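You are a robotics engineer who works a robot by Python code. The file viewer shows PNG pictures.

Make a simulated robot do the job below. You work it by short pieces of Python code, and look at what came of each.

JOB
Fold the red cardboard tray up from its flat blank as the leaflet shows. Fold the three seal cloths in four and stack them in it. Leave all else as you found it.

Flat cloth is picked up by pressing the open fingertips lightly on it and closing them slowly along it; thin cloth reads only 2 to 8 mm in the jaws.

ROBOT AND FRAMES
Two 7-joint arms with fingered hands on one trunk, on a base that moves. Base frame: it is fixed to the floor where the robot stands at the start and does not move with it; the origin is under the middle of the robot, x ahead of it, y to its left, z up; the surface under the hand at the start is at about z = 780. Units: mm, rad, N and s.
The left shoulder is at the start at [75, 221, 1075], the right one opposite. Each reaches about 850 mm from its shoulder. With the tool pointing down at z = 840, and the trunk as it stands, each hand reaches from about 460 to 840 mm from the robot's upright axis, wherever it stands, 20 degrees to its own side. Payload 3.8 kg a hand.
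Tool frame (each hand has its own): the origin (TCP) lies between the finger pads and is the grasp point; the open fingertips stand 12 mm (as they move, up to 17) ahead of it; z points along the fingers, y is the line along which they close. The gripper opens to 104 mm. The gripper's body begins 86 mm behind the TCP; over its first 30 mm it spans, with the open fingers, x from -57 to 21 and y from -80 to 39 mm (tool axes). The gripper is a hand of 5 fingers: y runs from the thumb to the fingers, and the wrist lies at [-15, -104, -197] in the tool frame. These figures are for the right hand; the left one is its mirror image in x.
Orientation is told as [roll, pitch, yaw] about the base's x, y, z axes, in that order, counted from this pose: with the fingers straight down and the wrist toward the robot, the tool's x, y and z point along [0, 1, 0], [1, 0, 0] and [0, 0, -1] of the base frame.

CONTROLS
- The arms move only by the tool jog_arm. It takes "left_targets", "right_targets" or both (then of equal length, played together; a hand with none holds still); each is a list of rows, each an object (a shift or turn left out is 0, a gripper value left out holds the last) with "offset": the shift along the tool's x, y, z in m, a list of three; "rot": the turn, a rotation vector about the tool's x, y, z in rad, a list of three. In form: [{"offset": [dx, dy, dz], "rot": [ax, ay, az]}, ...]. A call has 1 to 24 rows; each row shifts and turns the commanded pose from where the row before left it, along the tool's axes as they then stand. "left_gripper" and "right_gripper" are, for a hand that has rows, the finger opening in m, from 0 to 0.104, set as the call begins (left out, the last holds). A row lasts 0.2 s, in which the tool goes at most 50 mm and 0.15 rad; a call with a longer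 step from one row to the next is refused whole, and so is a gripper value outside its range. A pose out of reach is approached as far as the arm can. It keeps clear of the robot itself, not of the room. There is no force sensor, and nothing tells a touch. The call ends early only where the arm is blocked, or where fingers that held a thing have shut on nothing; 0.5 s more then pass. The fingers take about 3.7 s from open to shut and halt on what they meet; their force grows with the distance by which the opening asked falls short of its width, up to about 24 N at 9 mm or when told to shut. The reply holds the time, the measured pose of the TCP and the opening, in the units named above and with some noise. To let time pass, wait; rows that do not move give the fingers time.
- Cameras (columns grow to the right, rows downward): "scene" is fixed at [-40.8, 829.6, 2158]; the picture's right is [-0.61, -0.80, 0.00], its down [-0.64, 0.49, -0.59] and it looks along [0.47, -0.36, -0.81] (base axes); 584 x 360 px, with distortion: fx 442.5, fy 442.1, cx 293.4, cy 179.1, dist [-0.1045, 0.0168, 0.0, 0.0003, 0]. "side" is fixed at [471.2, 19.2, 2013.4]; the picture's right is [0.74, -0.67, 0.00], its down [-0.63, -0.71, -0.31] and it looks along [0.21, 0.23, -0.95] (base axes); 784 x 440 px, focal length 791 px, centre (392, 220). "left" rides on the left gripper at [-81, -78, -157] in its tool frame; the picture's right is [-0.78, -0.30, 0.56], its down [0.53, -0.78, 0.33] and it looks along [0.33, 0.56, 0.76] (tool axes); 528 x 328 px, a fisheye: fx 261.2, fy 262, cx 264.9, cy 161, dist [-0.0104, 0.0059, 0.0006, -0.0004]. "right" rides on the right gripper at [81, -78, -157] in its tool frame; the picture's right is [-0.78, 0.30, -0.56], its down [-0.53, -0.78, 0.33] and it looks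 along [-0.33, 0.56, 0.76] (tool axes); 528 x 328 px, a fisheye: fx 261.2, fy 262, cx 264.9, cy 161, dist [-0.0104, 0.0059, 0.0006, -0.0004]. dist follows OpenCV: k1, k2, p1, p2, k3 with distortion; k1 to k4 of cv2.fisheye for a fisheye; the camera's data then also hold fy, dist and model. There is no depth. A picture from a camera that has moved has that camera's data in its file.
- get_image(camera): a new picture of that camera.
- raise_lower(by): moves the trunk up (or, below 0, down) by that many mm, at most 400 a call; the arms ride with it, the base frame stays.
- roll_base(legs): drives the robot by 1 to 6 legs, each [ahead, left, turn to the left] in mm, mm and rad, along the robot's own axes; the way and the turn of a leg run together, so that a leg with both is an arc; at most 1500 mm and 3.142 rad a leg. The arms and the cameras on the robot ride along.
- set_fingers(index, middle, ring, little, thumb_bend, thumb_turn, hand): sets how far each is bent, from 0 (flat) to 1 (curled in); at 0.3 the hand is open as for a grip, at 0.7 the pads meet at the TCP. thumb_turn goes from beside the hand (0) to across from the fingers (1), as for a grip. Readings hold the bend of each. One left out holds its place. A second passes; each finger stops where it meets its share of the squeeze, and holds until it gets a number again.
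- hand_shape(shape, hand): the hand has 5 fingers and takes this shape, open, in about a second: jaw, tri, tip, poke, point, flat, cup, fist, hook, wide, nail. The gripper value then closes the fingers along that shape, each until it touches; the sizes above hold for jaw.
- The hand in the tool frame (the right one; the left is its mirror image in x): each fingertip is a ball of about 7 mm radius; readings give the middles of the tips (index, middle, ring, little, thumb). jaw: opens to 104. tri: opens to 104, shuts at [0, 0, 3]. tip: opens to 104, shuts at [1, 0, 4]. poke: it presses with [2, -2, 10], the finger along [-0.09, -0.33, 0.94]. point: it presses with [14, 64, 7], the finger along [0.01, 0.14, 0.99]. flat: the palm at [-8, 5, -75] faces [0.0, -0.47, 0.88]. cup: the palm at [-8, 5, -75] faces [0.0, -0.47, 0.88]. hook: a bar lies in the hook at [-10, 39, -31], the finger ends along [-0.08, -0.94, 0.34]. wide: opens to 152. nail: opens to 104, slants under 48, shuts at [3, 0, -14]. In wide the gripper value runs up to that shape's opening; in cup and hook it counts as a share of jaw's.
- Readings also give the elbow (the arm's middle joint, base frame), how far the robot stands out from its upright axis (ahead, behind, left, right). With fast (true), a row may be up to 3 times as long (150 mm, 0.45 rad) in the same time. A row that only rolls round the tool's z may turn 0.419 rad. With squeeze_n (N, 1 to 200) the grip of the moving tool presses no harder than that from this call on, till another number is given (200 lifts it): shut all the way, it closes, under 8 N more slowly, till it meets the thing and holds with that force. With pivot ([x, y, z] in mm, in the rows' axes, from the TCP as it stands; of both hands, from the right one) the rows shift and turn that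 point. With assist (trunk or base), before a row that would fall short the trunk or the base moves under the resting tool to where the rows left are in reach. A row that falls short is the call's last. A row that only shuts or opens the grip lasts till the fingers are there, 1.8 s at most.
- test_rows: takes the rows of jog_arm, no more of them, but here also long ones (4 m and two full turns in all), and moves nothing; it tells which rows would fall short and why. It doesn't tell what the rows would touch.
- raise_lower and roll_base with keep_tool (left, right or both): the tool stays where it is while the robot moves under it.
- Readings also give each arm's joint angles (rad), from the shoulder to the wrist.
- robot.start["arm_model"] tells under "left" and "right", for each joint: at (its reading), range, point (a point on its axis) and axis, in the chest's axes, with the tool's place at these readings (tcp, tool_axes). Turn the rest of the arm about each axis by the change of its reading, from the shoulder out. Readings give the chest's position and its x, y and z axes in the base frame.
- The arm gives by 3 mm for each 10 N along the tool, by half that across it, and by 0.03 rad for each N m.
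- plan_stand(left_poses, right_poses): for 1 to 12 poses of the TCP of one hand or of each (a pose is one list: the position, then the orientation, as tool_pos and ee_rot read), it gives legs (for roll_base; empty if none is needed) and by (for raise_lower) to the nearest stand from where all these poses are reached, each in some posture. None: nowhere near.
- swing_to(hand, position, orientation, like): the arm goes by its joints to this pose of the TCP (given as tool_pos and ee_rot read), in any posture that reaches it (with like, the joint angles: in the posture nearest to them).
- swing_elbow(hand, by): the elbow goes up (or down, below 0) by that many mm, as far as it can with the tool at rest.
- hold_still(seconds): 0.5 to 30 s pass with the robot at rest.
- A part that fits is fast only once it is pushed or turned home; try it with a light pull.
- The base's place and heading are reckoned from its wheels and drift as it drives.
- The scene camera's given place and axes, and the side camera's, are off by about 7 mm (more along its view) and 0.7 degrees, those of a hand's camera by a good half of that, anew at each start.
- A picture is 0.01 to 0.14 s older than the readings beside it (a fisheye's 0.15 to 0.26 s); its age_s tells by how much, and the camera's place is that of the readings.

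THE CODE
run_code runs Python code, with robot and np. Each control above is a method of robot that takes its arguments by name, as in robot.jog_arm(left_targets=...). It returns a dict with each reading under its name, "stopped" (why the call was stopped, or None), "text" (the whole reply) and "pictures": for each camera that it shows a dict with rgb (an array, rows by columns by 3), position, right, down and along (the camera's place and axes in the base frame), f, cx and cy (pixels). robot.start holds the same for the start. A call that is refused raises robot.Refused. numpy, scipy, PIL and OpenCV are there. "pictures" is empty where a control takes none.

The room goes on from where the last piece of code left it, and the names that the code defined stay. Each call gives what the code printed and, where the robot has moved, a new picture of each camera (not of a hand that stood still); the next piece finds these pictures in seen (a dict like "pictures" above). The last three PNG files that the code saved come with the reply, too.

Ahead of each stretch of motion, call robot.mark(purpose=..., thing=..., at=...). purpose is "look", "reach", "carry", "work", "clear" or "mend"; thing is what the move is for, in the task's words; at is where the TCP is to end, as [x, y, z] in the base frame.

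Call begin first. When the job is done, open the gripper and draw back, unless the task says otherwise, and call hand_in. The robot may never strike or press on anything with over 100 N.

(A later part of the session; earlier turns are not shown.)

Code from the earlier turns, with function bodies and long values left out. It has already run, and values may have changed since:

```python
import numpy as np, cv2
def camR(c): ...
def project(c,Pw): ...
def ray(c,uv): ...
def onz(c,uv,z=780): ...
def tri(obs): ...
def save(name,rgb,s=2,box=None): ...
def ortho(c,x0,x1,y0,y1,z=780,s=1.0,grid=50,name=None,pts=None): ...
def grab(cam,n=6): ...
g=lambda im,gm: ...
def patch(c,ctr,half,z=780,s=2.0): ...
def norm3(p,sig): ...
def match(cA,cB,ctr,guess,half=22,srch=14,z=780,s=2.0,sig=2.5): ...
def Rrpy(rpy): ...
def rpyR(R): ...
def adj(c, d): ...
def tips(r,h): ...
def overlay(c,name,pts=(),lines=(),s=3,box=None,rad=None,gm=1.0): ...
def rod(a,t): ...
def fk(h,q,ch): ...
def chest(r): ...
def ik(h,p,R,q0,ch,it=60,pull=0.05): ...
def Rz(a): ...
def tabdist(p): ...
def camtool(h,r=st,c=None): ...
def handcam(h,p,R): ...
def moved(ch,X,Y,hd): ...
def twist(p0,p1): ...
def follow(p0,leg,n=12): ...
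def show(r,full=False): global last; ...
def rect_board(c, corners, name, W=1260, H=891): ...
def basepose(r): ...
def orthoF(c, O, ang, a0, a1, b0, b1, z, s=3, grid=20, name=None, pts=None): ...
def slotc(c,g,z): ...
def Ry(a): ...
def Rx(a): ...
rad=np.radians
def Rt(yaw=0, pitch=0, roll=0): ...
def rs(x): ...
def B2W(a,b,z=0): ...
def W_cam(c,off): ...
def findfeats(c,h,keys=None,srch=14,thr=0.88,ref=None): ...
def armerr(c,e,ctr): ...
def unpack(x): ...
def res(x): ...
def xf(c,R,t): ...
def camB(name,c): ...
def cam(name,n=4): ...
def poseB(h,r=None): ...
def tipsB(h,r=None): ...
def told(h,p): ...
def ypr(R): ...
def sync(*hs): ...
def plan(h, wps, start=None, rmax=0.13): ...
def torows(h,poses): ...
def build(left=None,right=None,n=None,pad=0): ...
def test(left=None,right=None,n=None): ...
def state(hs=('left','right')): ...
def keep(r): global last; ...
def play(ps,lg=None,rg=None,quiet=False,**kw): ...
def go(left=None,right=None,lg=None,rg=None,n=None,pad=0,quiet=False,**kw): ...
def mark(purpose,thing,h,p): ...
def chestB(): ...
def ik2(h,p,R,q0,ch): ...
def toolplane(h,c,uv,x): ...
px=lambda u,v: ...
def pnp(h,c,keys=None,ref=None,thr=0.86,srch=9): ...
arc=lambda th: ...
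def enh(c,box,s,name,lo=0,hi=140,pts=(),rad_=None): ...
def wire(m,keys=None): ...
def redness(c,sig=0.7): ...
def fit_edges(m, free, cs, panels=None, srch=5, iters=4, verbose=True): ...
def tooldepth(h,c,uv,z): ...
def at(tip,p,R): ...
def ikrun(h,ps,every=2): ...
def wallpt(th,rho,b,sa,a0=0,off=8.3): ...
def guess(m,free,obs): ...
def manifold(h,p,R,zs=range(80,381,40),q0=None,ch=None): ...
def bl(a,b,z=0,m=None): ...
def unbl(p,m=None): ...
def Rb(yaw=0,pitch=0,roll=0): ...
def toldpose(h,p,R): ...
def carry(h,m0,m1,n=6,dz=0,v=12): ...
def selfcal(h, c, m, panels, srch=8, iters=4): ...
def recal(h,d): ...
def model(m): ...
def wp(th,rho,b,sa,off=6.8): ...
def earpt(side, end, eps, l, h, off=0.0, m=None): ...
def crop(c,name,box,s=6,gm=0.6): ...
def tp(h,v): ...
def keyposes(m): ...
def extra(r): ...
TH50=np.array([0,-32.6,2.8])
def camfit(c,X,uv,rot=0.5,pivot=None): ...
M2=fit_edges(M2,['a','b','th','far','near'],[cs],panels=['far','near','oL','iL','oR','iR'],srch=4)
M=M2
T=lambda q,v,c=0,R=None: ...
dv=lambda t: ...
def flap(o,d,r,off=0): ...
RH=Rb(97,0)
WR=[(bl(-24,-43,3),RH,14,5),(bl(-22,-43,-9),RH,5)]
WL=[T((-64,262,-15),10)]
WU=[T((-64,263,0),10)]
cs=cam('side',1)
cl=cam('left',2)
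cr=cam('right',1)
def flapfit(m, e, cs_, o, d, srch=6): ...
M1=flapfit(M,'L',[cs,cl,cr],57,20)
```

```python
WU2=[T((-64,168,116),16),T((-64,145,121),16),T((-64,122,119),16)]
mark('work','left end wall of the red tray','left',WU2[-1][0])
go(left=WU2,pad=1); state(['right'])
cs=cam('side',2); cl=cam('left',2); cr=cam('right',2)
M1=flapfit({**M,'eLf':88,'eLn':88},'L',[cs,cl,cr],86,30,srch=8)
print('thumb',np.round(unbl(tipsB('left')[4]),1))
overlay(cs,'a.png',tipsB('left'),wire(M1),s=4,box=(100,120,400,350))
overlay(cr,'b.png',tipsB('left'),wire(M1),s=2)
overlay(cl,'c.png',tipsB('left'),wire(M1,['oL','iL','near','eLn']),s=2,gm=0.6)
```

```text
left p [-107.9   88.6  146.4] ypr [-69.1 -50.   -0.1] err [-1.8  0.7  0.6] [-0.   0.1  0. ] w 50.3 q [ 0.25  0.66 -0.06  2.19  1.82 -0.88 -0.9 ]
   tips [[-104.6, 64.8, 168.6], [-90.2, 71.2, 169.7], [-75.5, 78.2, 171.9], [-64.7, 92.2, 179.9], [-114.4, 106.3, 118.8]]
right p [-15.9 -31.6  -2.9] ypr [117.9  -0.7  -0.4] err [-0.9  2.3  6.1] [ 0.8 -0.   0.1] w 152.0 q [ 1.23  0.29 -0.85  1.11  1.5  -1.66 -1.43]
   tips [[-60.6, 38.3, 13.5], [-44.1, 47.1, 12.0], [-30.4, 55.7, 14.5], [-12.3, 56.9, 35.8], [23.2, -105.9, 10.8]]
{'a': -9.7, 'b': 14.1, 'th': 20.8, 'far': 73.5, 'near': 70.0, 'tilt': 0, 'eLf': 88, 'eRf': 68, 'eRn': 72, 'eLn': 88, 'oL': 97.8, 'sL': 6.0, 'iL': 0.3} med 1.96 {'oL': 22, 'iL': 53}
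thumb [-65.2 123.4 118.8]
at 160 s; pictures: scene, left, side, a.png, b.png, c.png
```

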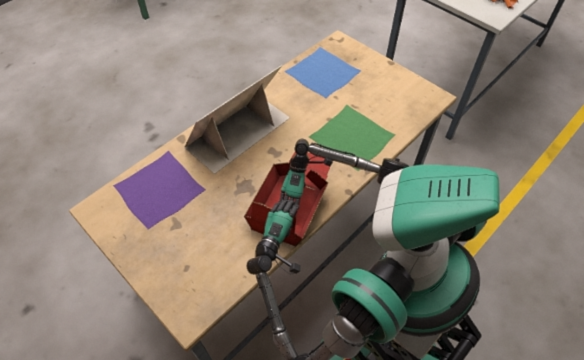

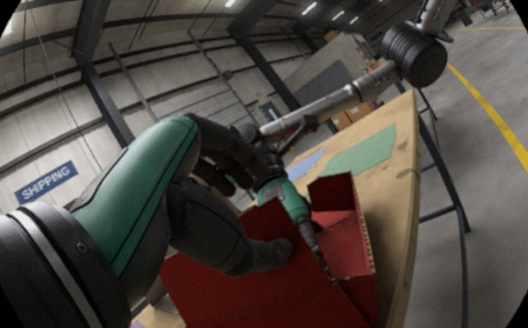

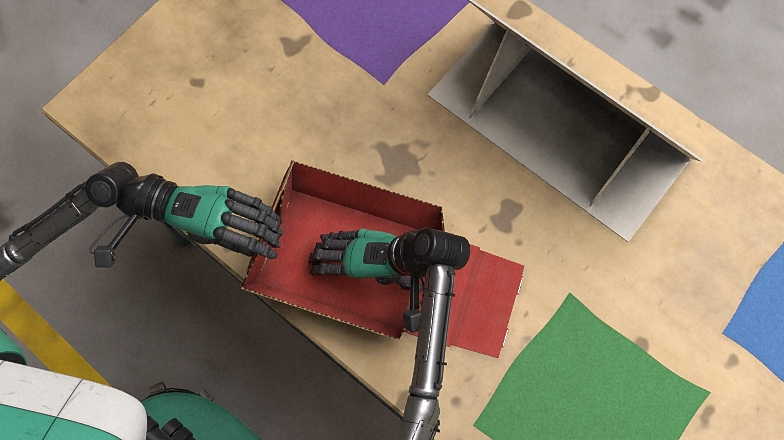

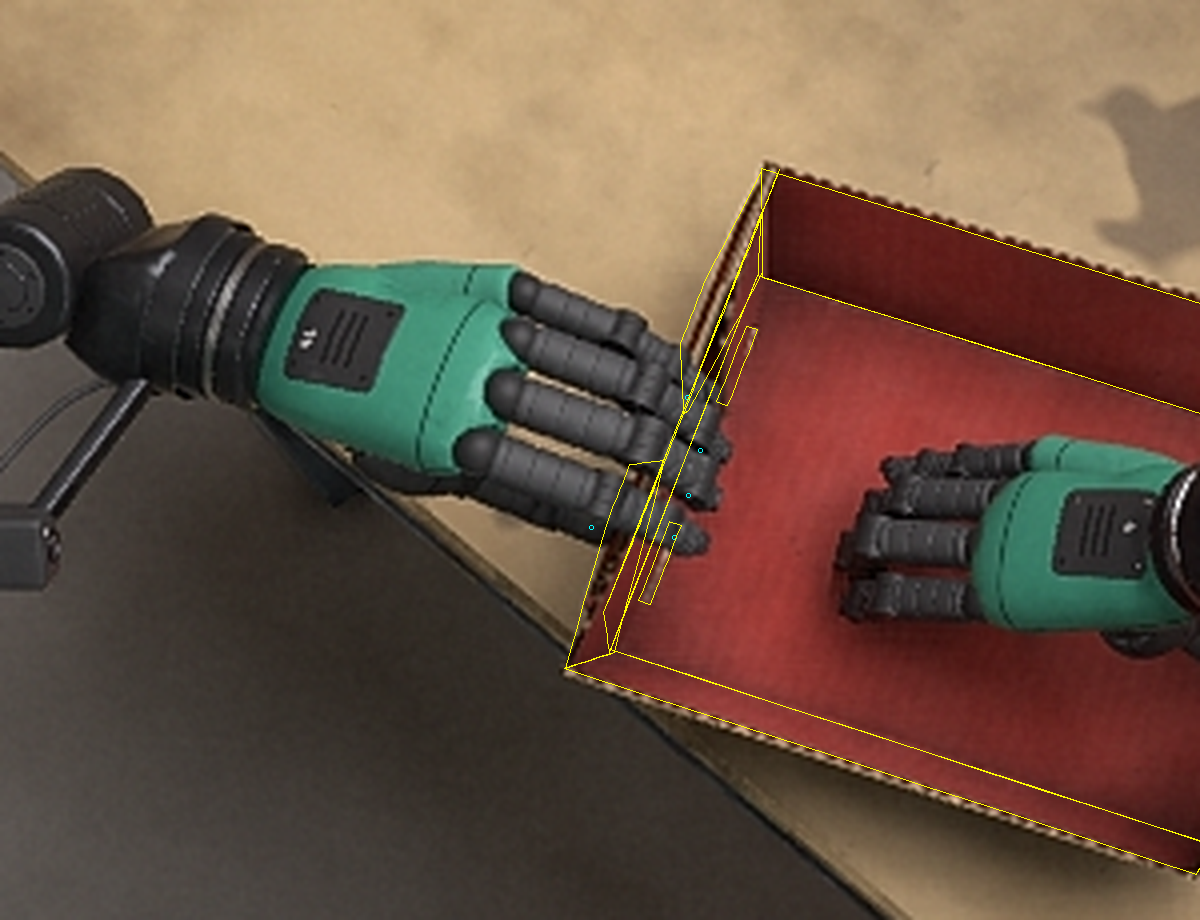

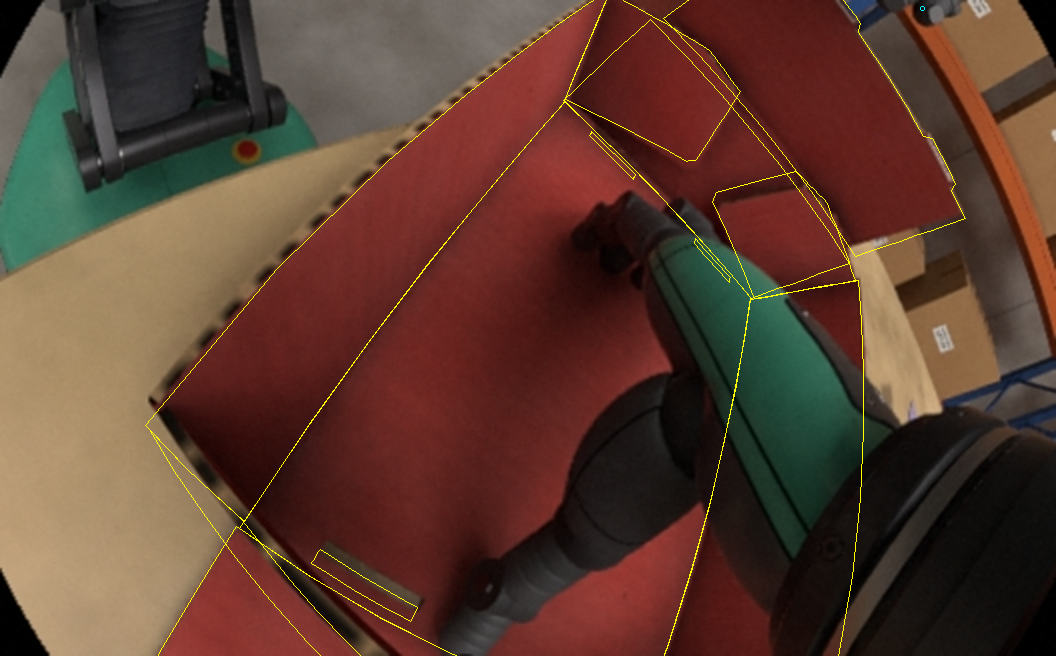

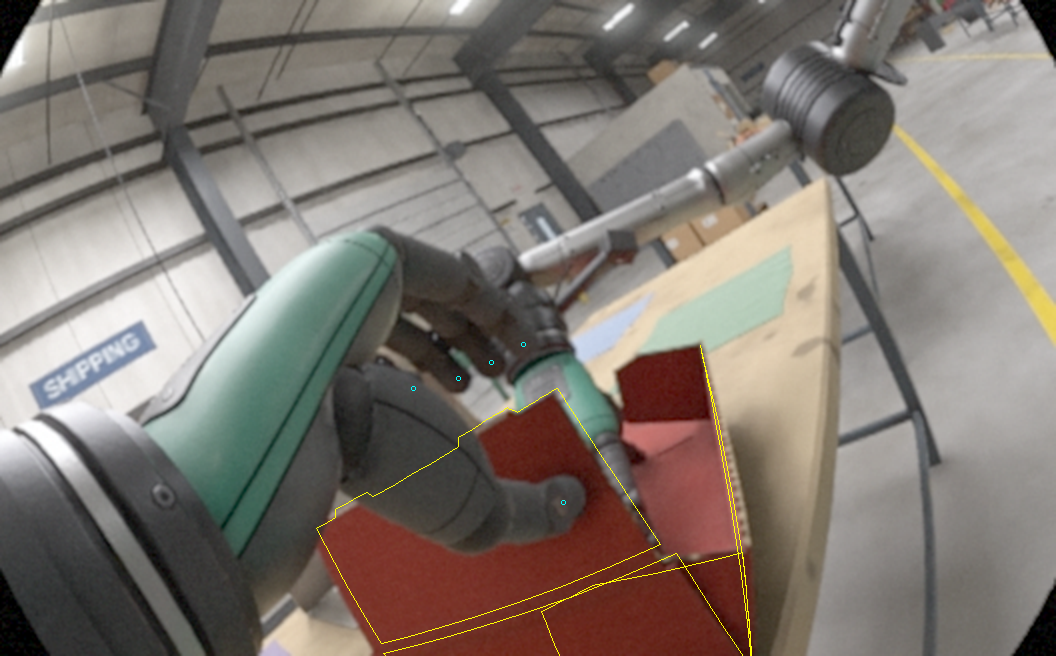

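```python
def flapfit(m,e,cs_,o,d,srch=5,free=()):
    global model
    _m=model
    def m2(mm):
        mm=dict(mm); mm['i'+e]=mm['s'+e]; return _m(mm)
    model=m2
    try: m=fit_edges({**m,'o'+e:o,'s'+e:d/2},['o'+e,'s'+e,*free],cs_,panels=['o'+e,'i'+e],srch=srch)
    finally: model=_m
    m['i'+e]=m['s'+e]; return m
M1=flapfit({**M,'eLf':90,'eLn':90},'L',[cl,cr],90,20,srch=4)
overlay(cr,'b.png',tipsB('left'),wire(M1),s=4,box=(260,0,520,200),gm=0.6)
overlay(cl,'c.png',tipsB('left'),wire(M1,['oL','iL','near','eLn']),s=4,box=(140,160,400,328),gm=0.6)
```

```text
{'a': -9.7, 'b': 14.1, 'th': 20.8, 'far': 73.5, 'near': 70.0, 'tilt': 0, 'eLf': 90, 'eRf': 68, 'eRn': 72, 'eLn': 90, 'oL': 89.8, 'sL': 9.2} med 0.57 {'iL': 28}
at 160 s; pictures: b.png, c.png
```

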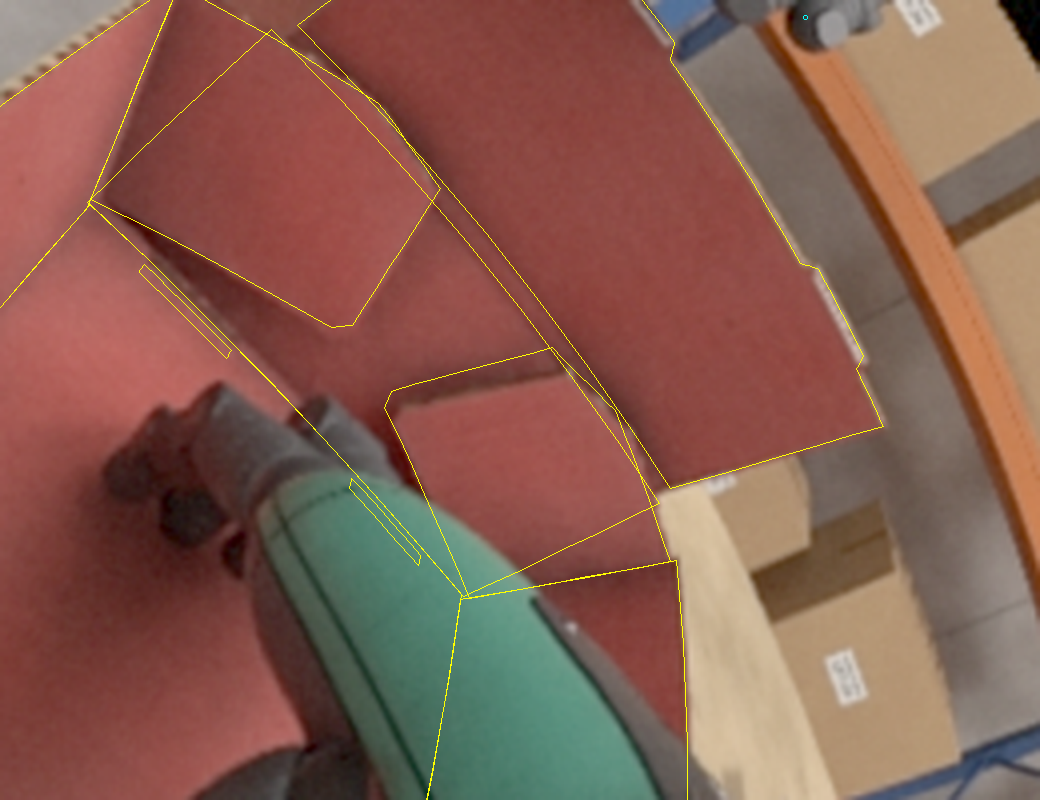

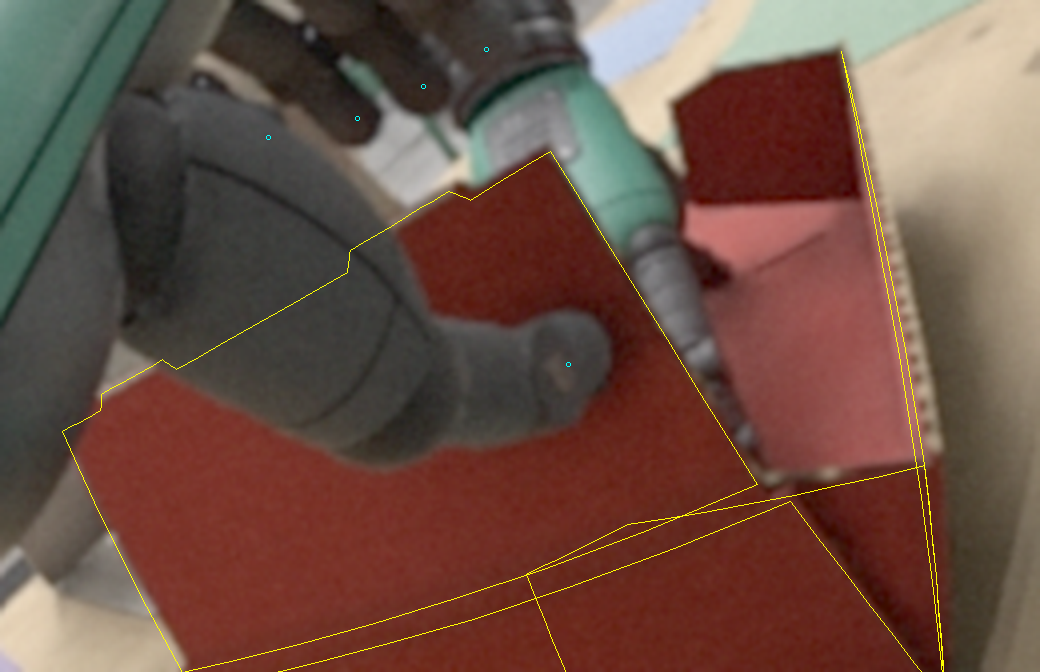

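```python
def tipw(h,which,w):
    # middle of the thumb's or the index's tip in the tool frame at opening w (jaw)
    if which=='thumb': v=np.array([0,-np.interp(w,[0,50,96,104],[8,32.7,59.1,60]),np.interp(w,[0,50,96],[3,2.9,1.2])])
    else: v=np.array([5.8,np.interp(w,[0,50,96,104],[7,31,58.9,59]),np.interp(w,[0,50,96],[4,3.8,3.3])])
    return tp(h,v)
def tiprows(h,which,rows,w0,w1,rate=28.,yaw=None):
    yaw=(-90 if h=='left' else 90) if yaw is None else yaw; out=[]
    for i,(q,pit) in enumerate(rows):
        w=w0+np.sign(w1-w0)*min(abs(w1-w0),rate*0.2*(i+1)); R=Rb(yaw,pit); out.append((at(tipw(h,which,w),bl(*q),R),R))
    return out
def show2(h,ps,w0,w1,rate=28.):
    for i,(p,R) in enumerate(ps):
        w=w0+np.sign(w1-w0)*min(abs(w1-w0),rate*0.2*(i+1))
        print(i,'w',round(w),'thumb',np.round(unbl(p+R@tipw(h,'thumb',w))),'index',np.round(unbl(p+R@tipw(h,'index',w))))
rows=[((-64,*flap(91,f-91,r,8.5)),pit) for f,r,pit in((120,37,-50),(132,36,-50),(143,35,-50),(150,34,-49),(152,34,-45),(152,34,-40),(152,34,-35),(152,34,-31))]
ps=tiprows('left','thumb',rows,50,13); show2('left',ps,50,13)
mark('work','left inner wall of the red tray','left',ps[-1][0])
play({'left':ps},lg=13); state(['right'])
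cs=cam('side',2); cl=cam('left',2); cr=cam('right',2)
M1=flapfit({**M,'eLf':90,'eLn':90},'L',[cs,cl,cr],91,60,srch=5)
print('tips',np.round(unbl(tipsB('left')),1))
overlay(cs,'a.png',tipsB('left'),wire(M1),s=4,box=(100,120,400,350))
overlay(cr,'b.png',tipsB('left'),wire(M1),s=2)
overlay(cl,'c.png',tipsB('left'),wire(M1,['oL','iL','near','eLn']),s=2,gm=0.6)
```

```text
0 w 44 thumb [-64. 114. 118.] index [-70.  76. 162.]
1 w 39 thumb [-64. 107. 114.] index [-70.  72. 154.]
2 w 33 thumb [-64. 101. 109.] index [-70.  70. 145.]
3 w 28 thumb [-64.  98. 106.] index [-70.  70. 137.]
4 w 22 thumb [-64.  98. 105.] index [-70.  71. 130.]
5 w 16 thumb [-64.  98. 105.] index [-70.  73. 124.]
6 w 13 thumb [-64.  98. 105.] index [-70.  74. 120.]
7 w 13 thumb [-64.  98. 105.] index [-70.  73. 118.]
left p [-101.5   73.2  115.3] ypr [-69.2 -31.2   0.2] err [-1.2  0.7  0.7] [-0.1 -0.2  0.1] w 13.9 q [ 0.52  0.79 -0.31  2.19  1.52 -0.96 -0.54]
   tips [[-101.9, 56.9, 119.7], [-86.2, 64.1, 119.5], [-72.1, 71.5, 123.5], [-58.3, 81.9, 133.1], [-104.9, 82.7, 105.8]]
right p [-15.9 -31.6  -2.4] ypr [117.9  -1.   -0.3] err [-0.9  2.3  6.6] [1.1 0.2 0.1] w 151.3 q [ 1.23  0.29 -0.84  1.11  1.5  -1.66 -1.43]
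   tips [[-60.6, 38.2, 14.5], [-44.9, 46.8, 12.6], [-30.3, 55.7, 15.5], [-12.1, 56.7, 36.7], [23.3, -106.0, 10.8]]
{'a': -9.7, 'b': 14.1, 'th': 20.8, 'far': 73.5, 'near': 70.0, 'tilt': 0, 'eLf': 90, 'eRf': 68, 'eRn': 72, 'eLn': 90, 'oL': 97.8, 'sL': 25.1} med 0.63 {'oL': 22, 'iL': 56}
tips [[-71.1  72.7 119.7]
 [-53.8  73.9 119.5]
 [-38.   75.8 123.5]
 [-21.4  80.7 133.1]
 [-64.7  98.  105.8]]
at 162 s; pictures: scene, left, side, a.png, b.png, c.png
```

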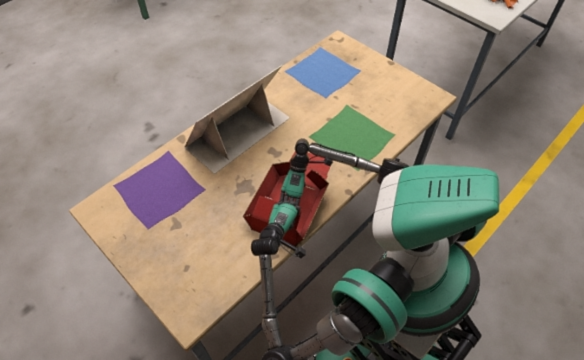

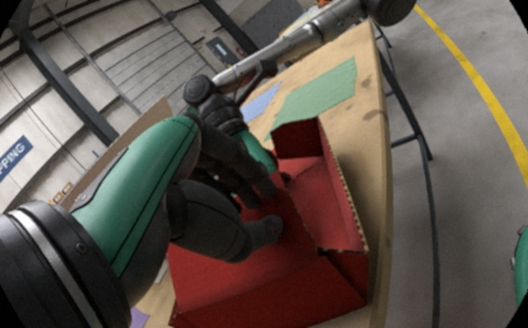

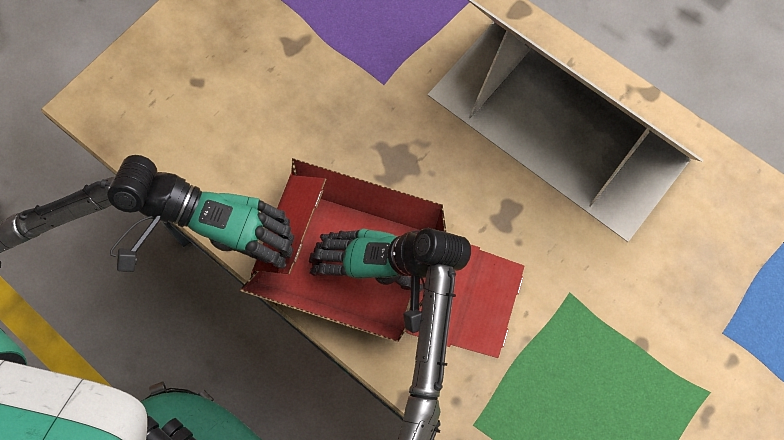

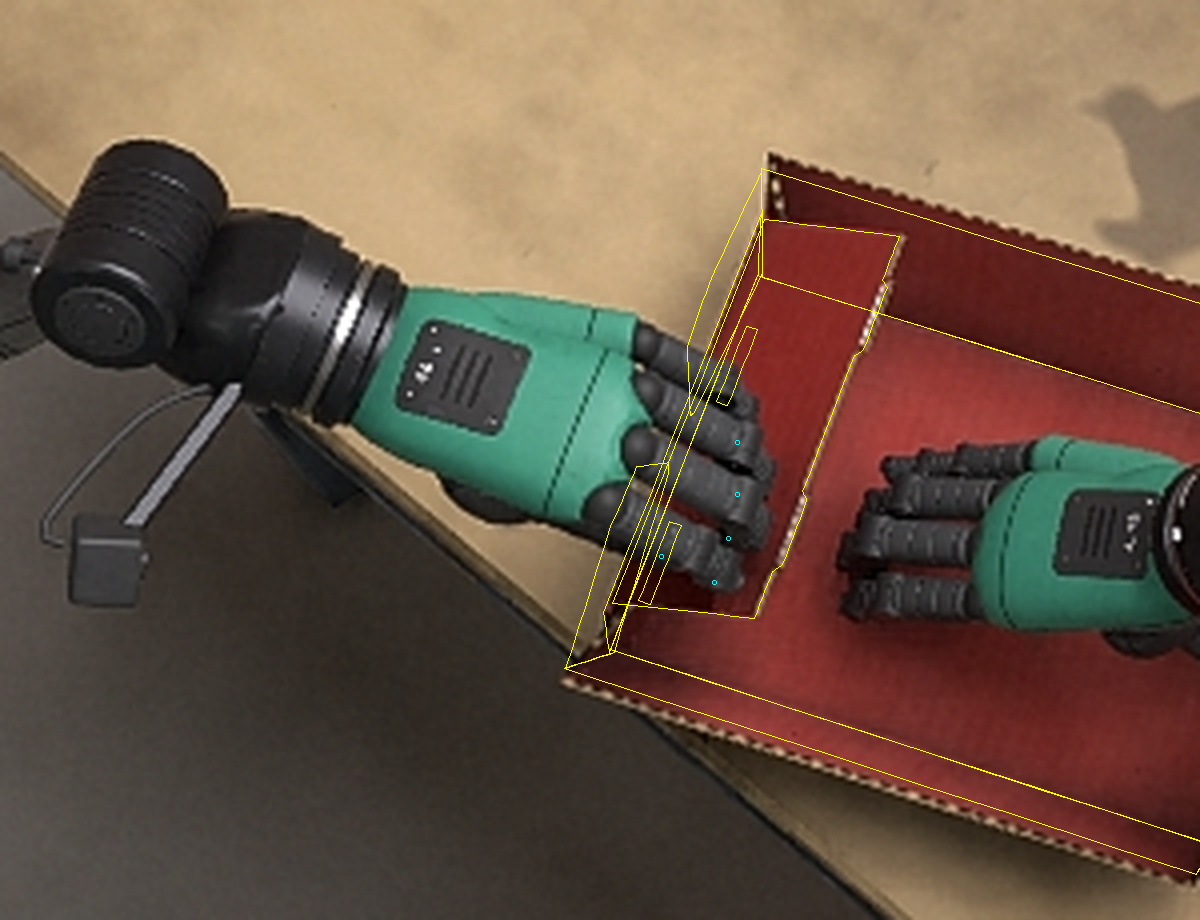

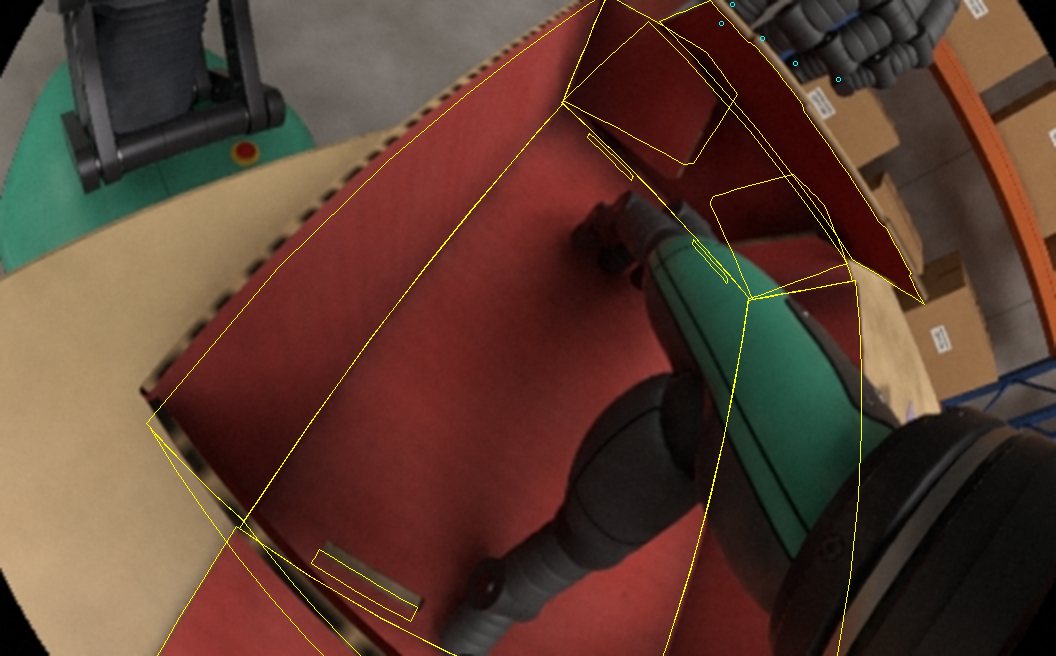

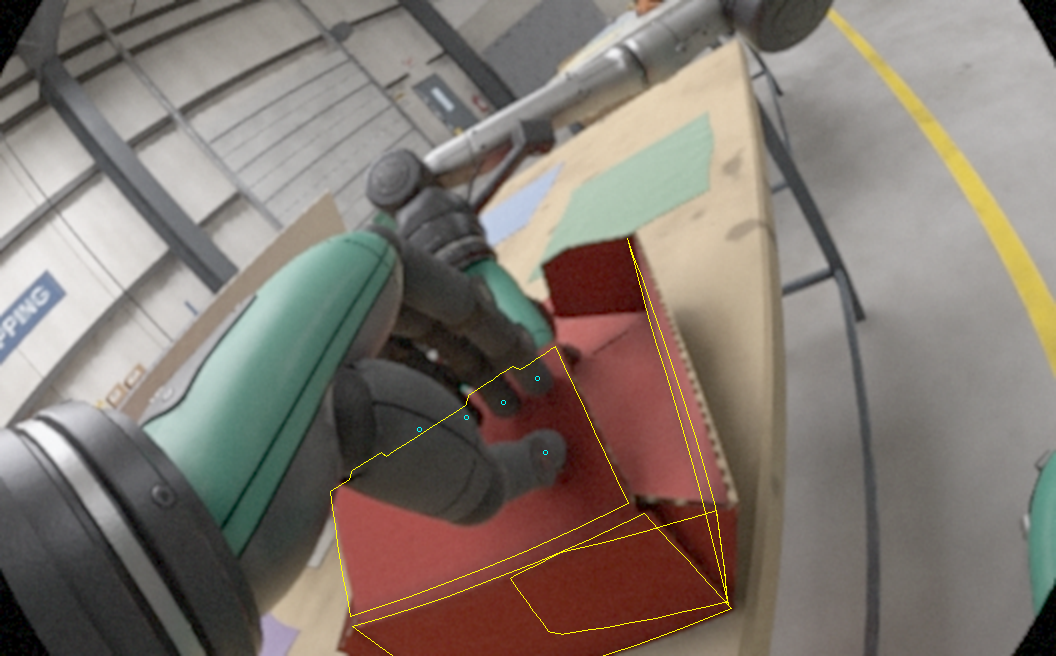

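```python
rows=[((-70,72,117),-24),((-68,71,113),-17),((-65,71,110),-11),((-61,71,107),-7),((-57,72,104),-5),((-53,73,102),-5),((-50,74,100),-6),((-47,75,97),-8)]
ps=tiprows('left','index',rows,13,56); show2('left',ps,13,56)
mark('work','left inner wall of the red tray','left',ps[-1][0])
play({'left':ps},lg=56); state(['right'])
cs=cam('side',2); cl=cam('left',2); cr=cam('right',2)
M1=flapfit({**M,'eLf':90,'eLn':90},'L',[cs,cl,cr],94,76,srch=6)
print('tips',np.round(unbl(tipsB('left')),1))
overlay(cs,'a.png',tipsB('left'),wire(M1),s=4,box=(100,120,400,350))
overlay(cr,'b.png',tipsB('left'),wire(M1,['oL','iL','slotL1','slotL-1']),s=4,box=(260,0,520,200),gm=0.6)
overlay(cl,'c.png',tipsB('left'),wire(M1,['oL','iL','near']),s=2,gm=0.6)
```

```text
0 w 19 thumb [-64. 103. 104.] index [-70.  72. 117.]
1 w 24 thumb [-62. 108. 103.] index [-68.  71. 113.]
2 w 30 thumb [-59. 114. 103.] index [-65.  71. 110.]
3 w 35 thumb [-55. 120. 102.] index [-61.  71. 107.]
4 w 41 thumb [-51. 127. 100.] index [-57.  72. 104.]
5 w 47 thumb [-47. 133.  98.] index [-53.  73. 102.]
6 w 52 thumb [-44. 140.  94.] index [-50.  74. 100.]
7 w 56 thumb [-41. 145.  88.] index [-47.  75.  97.]
left p [-90.3  98.5 102.9] ypr [-69.6  -8.7   0.1] err [-3.2 -3.7  7. ] [-0.6 -0.3 -0.4] w 57.5 q [ 0.86  0.78 -0.52  2.08  1.39 -1.31 -0.33]
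   tips [[-82.5, 59.5, 105.3], [-68.5, 69.7, 103.8], [-52.1, 74.5, 108.6], [-37.7, 79.1, 120.0], [-101.9, 131.9, 94.5]]
right p [-16.7 -31.9  -2.4] ypr [117.9  -0.7  -0.4] err [-1.7  2.   6.6] [ 0.8 -0.   0.1] w 152.0 q [ 1.23  0.29 -0.85  1.11  1.5  -1.66 -1.43]
   tips [[-61.4, 38.0, 14.0], [-44.6, 47.4, 12.3], [-31.2, 55.5, 15.0], [-13.0, 56.6, 36.3], [22.5, -106.2, 11.3]]
{'a': -9.7, 'b': 14.1, 'th': 20.8, 'far': 73.5, 'near': 70.0, 'tilt': 0, 'eLf': 90, 'eRf': 68, 'eRn': 72, 'eLn': 90, 'oL': 90.4, 'sL': 43.8} med 1.56 {'oL': 46, 'iL': 47}
tips [[-52.   68.3 105.3]
 [-35.3  72.9 103.8]
 [-18.2  71.6 108.6]
 [ -3.1  70.7 120. ]
 [-44.4 142.9  94.5]]
at 164 s; pictures: scene, left, side, a.png, b.png, c.png
```

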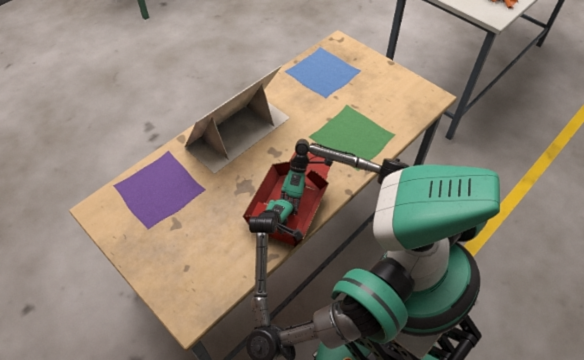

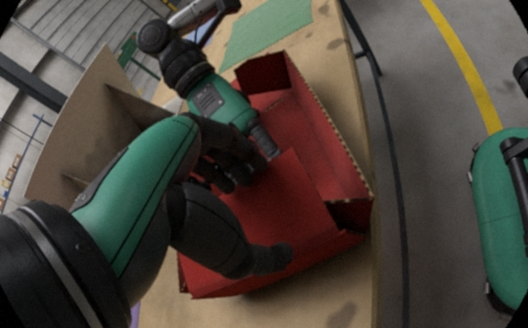

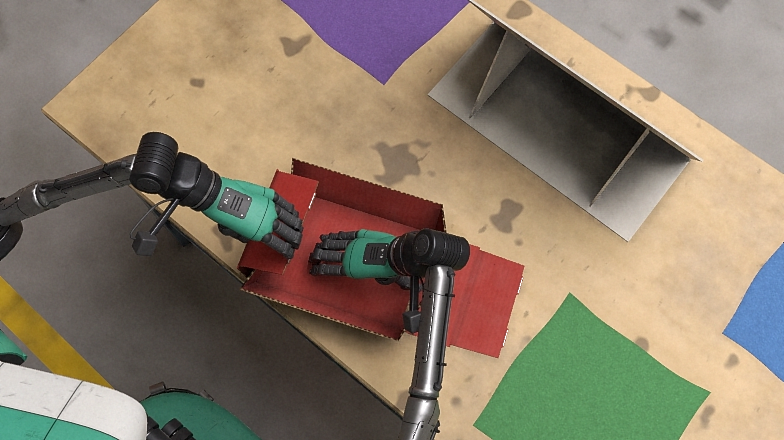

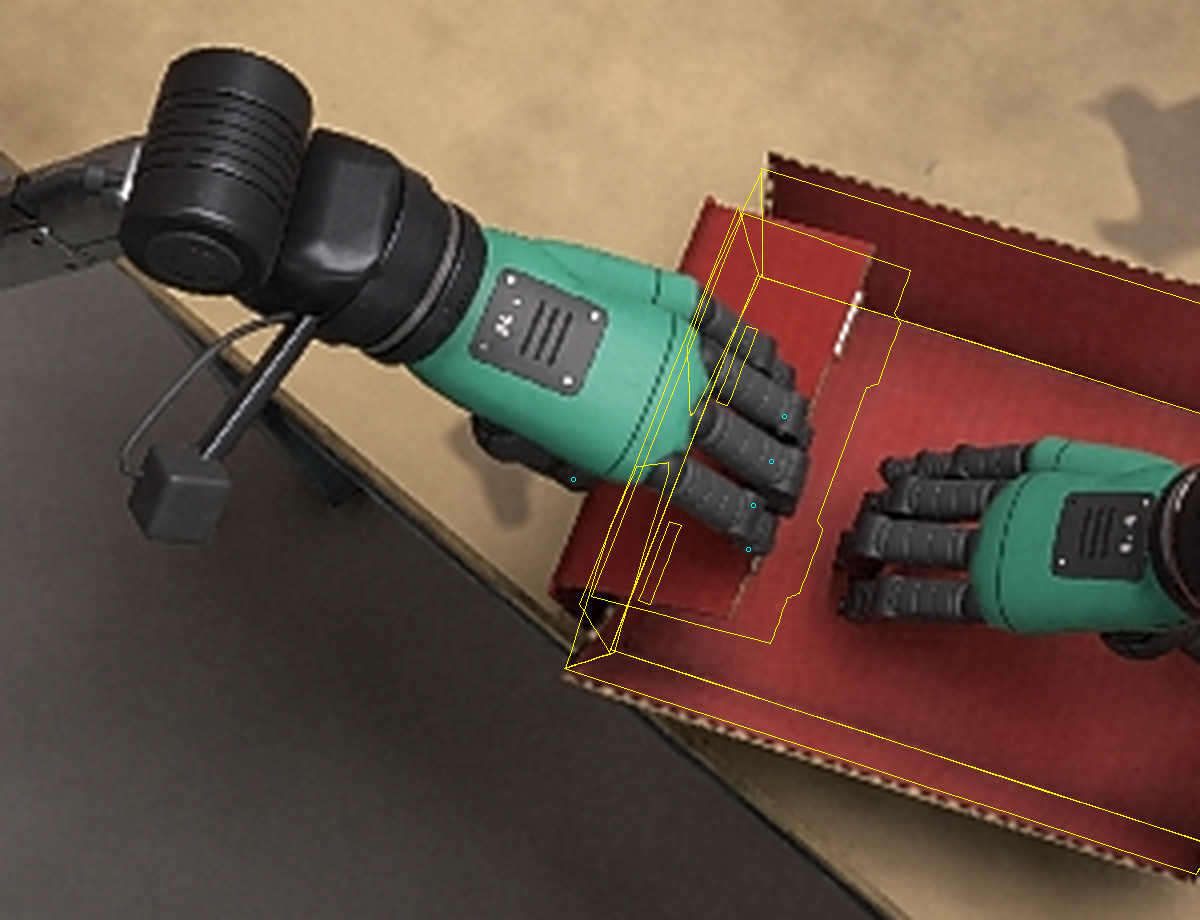

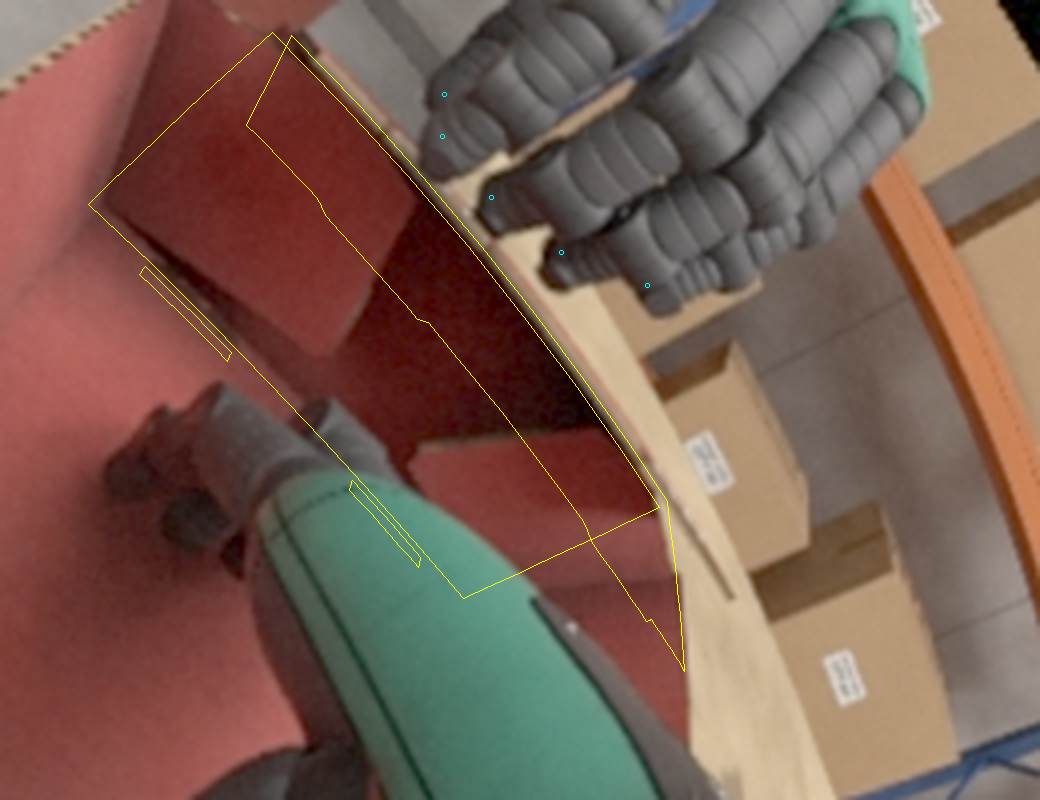

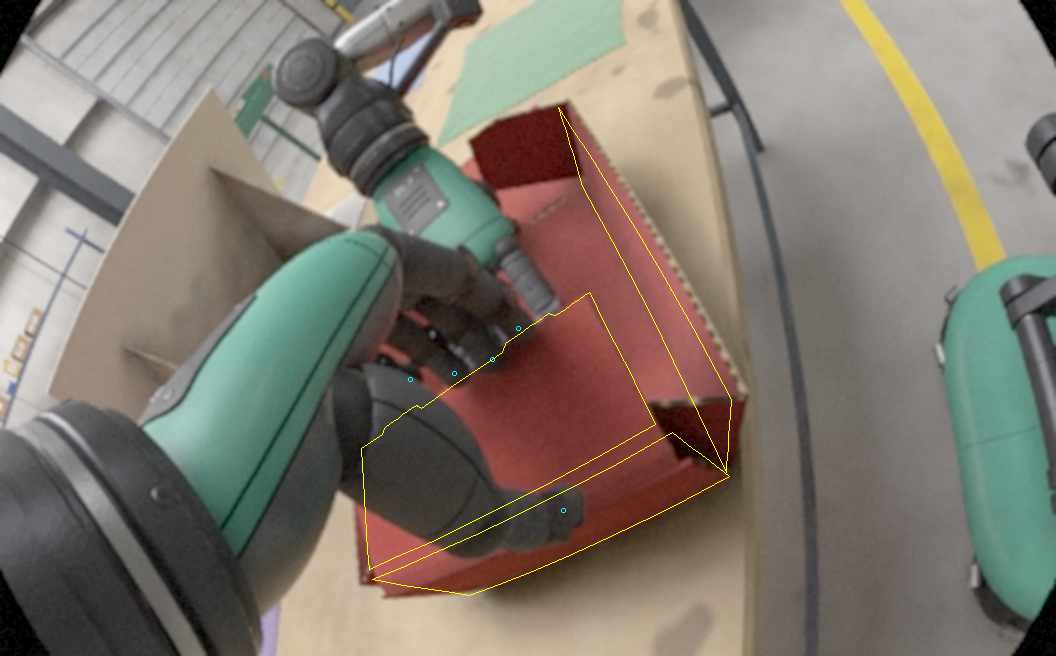

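```python
cs=cam('side',3); cl=cam('left',3); cr=cam('right',3)
M1=flapfit({**M,'eLf':105,'eLn':100},'L',[cs,cl,cr],76,86,srch=5)
M1=fit_edges(M1,['far','near'],[cs,cl,cr],panels=['far','near'],srch=7)
M1=fit_edges(M1,['oL','sL','iL'],[cs,cl,cr],panels=['oL','iL'],srch=3)
overlay(cs,'a.png',tipsB('left'),wire(M1),s=6,box=(200,140,360,310),gm=0.7)
overlay(cr,'b.png',tipsB('left'),wire(M1,['oL','iL','eLf','eLn']),s=5,box=(260,0,480,180),gm=0.6)
overlay(cl,'c.png',tipsB('left'),wire(M1,['oL','iL','near','eLn']),s=5,box=(170,120,390,310),gm=0.6)
```

```text
{'a': -9.7, 'b': 14.1, 'th': 20.8, 'far': 73.5, 'near': 70.0, 'tilt': 0, 'eLf': 105, 'eRf': 68, 'eRn': 72, 'eLn': 100, 'oL': 80.1, 'sL': 43.8} med 1.64 {'oL': 52, 'iL': 37}
{'a': -9.7, 'b': 14.1, 'th': 20.8, 'far': 68.0, 'near': 67.8, 'tilt': 0, 'eLf': 105, 'eRf': 68, 'eRn': 72, 'eLn': 100, 'oL': 80.1, 'sL': 43.8, 'iL': 43.8} med 0.59 {'far': 92, 'near': 106}
{'a': -9.7, 'b': 14.1, 'th': 20.8, 'far': 68.0, 'near': 67.8, 'tilt': 0, 'eLf': 105, 'eRf': 68, 'eRn': 72, 'eLn': 100, 'oL': 80.4, 'sL': 21.1, 'iL': 67.2} med 0.4 {'oL': 42, 'iL': 28}
at 164 s; pictures: a.png, b.png, c.png
```

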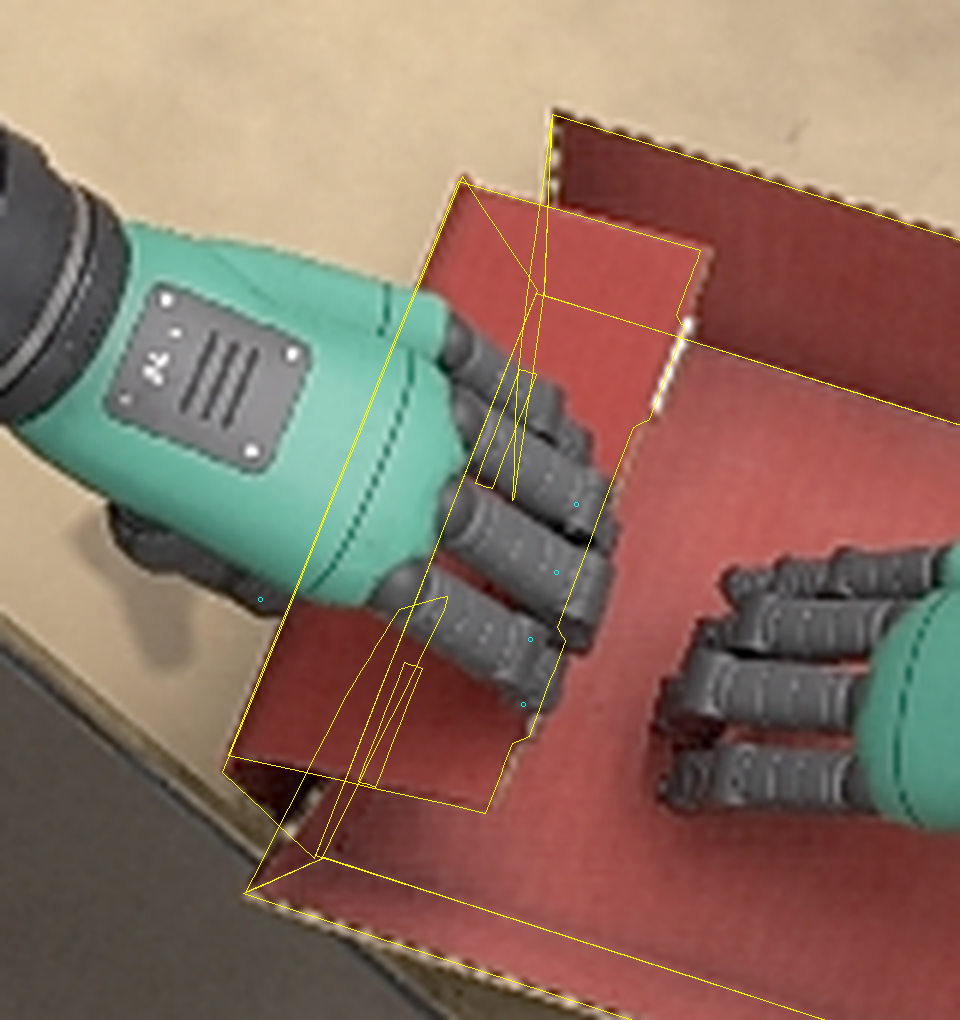

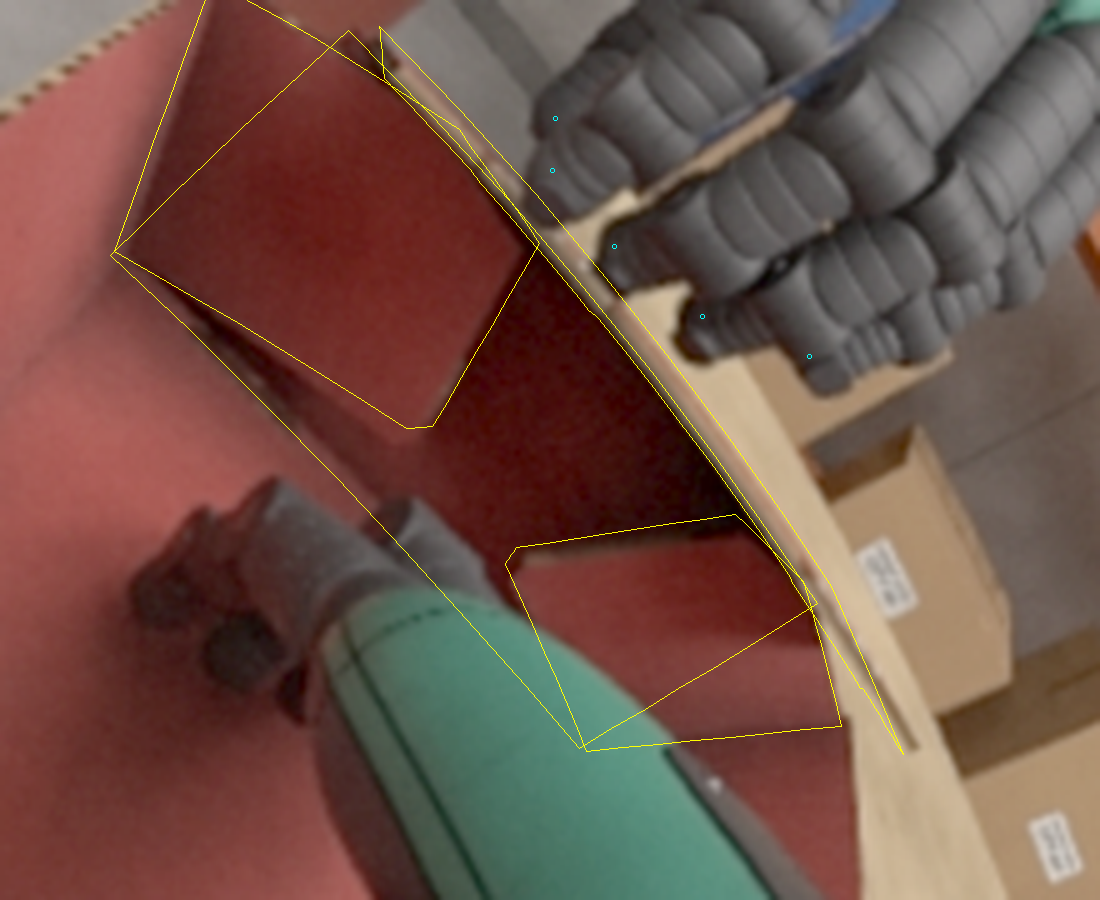

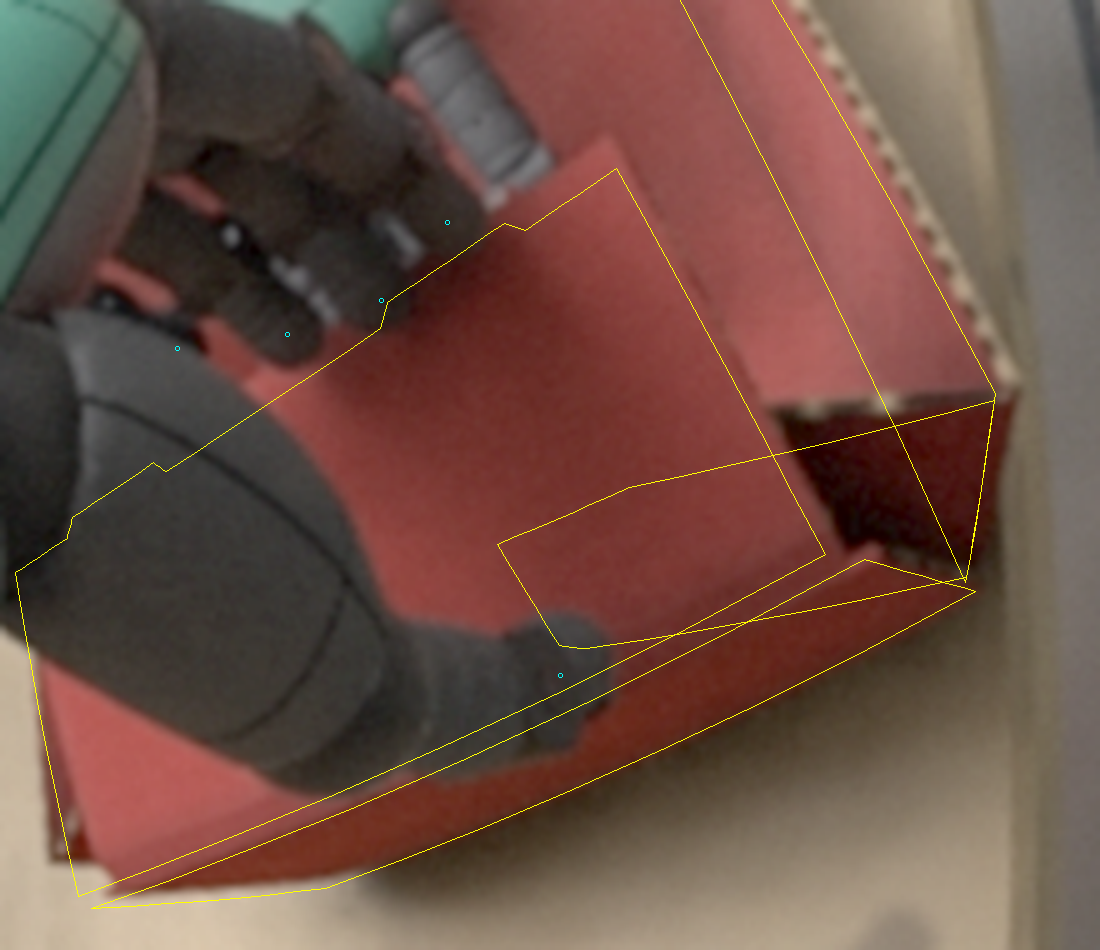

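```python
M['far']=68; M['near']=67.8
rows=[((-47,76,99),-9),((-47,77,100),-13),((-47,77,100),-19),((-47,77,101),-26),((-47,76.5,102),-32),((-47,76,103),-37),((-47,75.5,104),-42)]
ps=tiprows('left','index',rows,56,68); show2('left',ps,56,68)
mark('work','left end wall of the red tray','left',ps[-1][0])
play({'left':ps+[ps[-1]]},lg=68); state(['right'])
cs=cam('side',2); cl=cam('left',2); cr=cam('right',2)
M1=flapfit({**M,'eLf':100,'eLn':100},'L',[cs,cl,cr],88,76,srch=5)
print('tips',np.round(unbl(tipsB('left')),1))
overlay(cs,'a.png',tipsB('left'),wire(M1),s=4,box=(160,120,560,400))
overlay(cr,'b.png',tipsB('left'),wire(M1,['oL','iL','eLf','eLn']),s=5,box=(260,0,480,180),gm=0.6)
overlay(cl,'c.png',tipsB('left'),wire(M1,['oL','iL','near','eLn']),s=3,box=(140,100,420,328),gm=0.6)
```

```text
0 w 62 thumb [-41. 153.  88.] index [-47.  76.  99.]
1 w 67 thumb [-41. 159.  82.] index [-47.  77. 100.]
2 w 68 thumb [-41. 158.  74.] index [-47.  77. 100.]
3 w 68 thumb [-41. 154.  65.] index [-47.  77. 101.]
4 w 68 thumb [-41. 149.  58.] index [-47.  76. 102.]
5 w 68 thumb [-41. 145.  53.] index [-47.  76. 103.]
6 w 68 thumb [-41. 140.  48.] index [-47.  76. 104.]
left p [-88.5 101.7  79.6] ypr [-68.7 -42.1  -0.2] err [-1.6  0.3  1. ] [-0.2  0.1  0.4] w 67.0 q [ 0.29  0.73 -0.17  2.06  1.8  -0.88 -0.97]
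   tips [[-84.1, 69.7, 103.4], [-65.6, 74.3, 104.9], [-51.8, 82.6, 107.3], [-41.1, 96.0, 115.8], [-99.6, 129.8, 49.0]]
right p [-15.5 -32.   -2.7] ypr [117.8  -1.1  -0.4] err [-0.5  1.9  6.3] [ 1.2  0.2 -0. ] w 152.0 q [ 1.23  0.29 -0.84  1.11  1.5  -1.66 -1.43]
   tips [[-60.0, 37.9, 14.3], [-44.1, 45.5, 11.7], [-29.7, 55.3, 15.3], [-11.5, 56.3, 36.5], [23.3, -106.3, 12.1]]
{'a': -9.7, 'b': 14.1, 'th': 20.8, 'far': 68, 'near': 67.8, 'tilt': 0, 'eLf': 100, 'eRf': 68, 'eRn': 72, 'eLn': 100, 'oL': 87.8, 'sL': 39.0} med 0.64 {'oL': 59, 'iL': 52}
tips [[-49.9  78.4 103.4]
 [-31.   76.1 104.9]
 [-15.1  79.  107.3]
 [ -0.3  87.8 115.8]
 [-43.  140.1  49. ]]
at 167 s; pictures: scene, left, side, a.png, b.png, c.png
```

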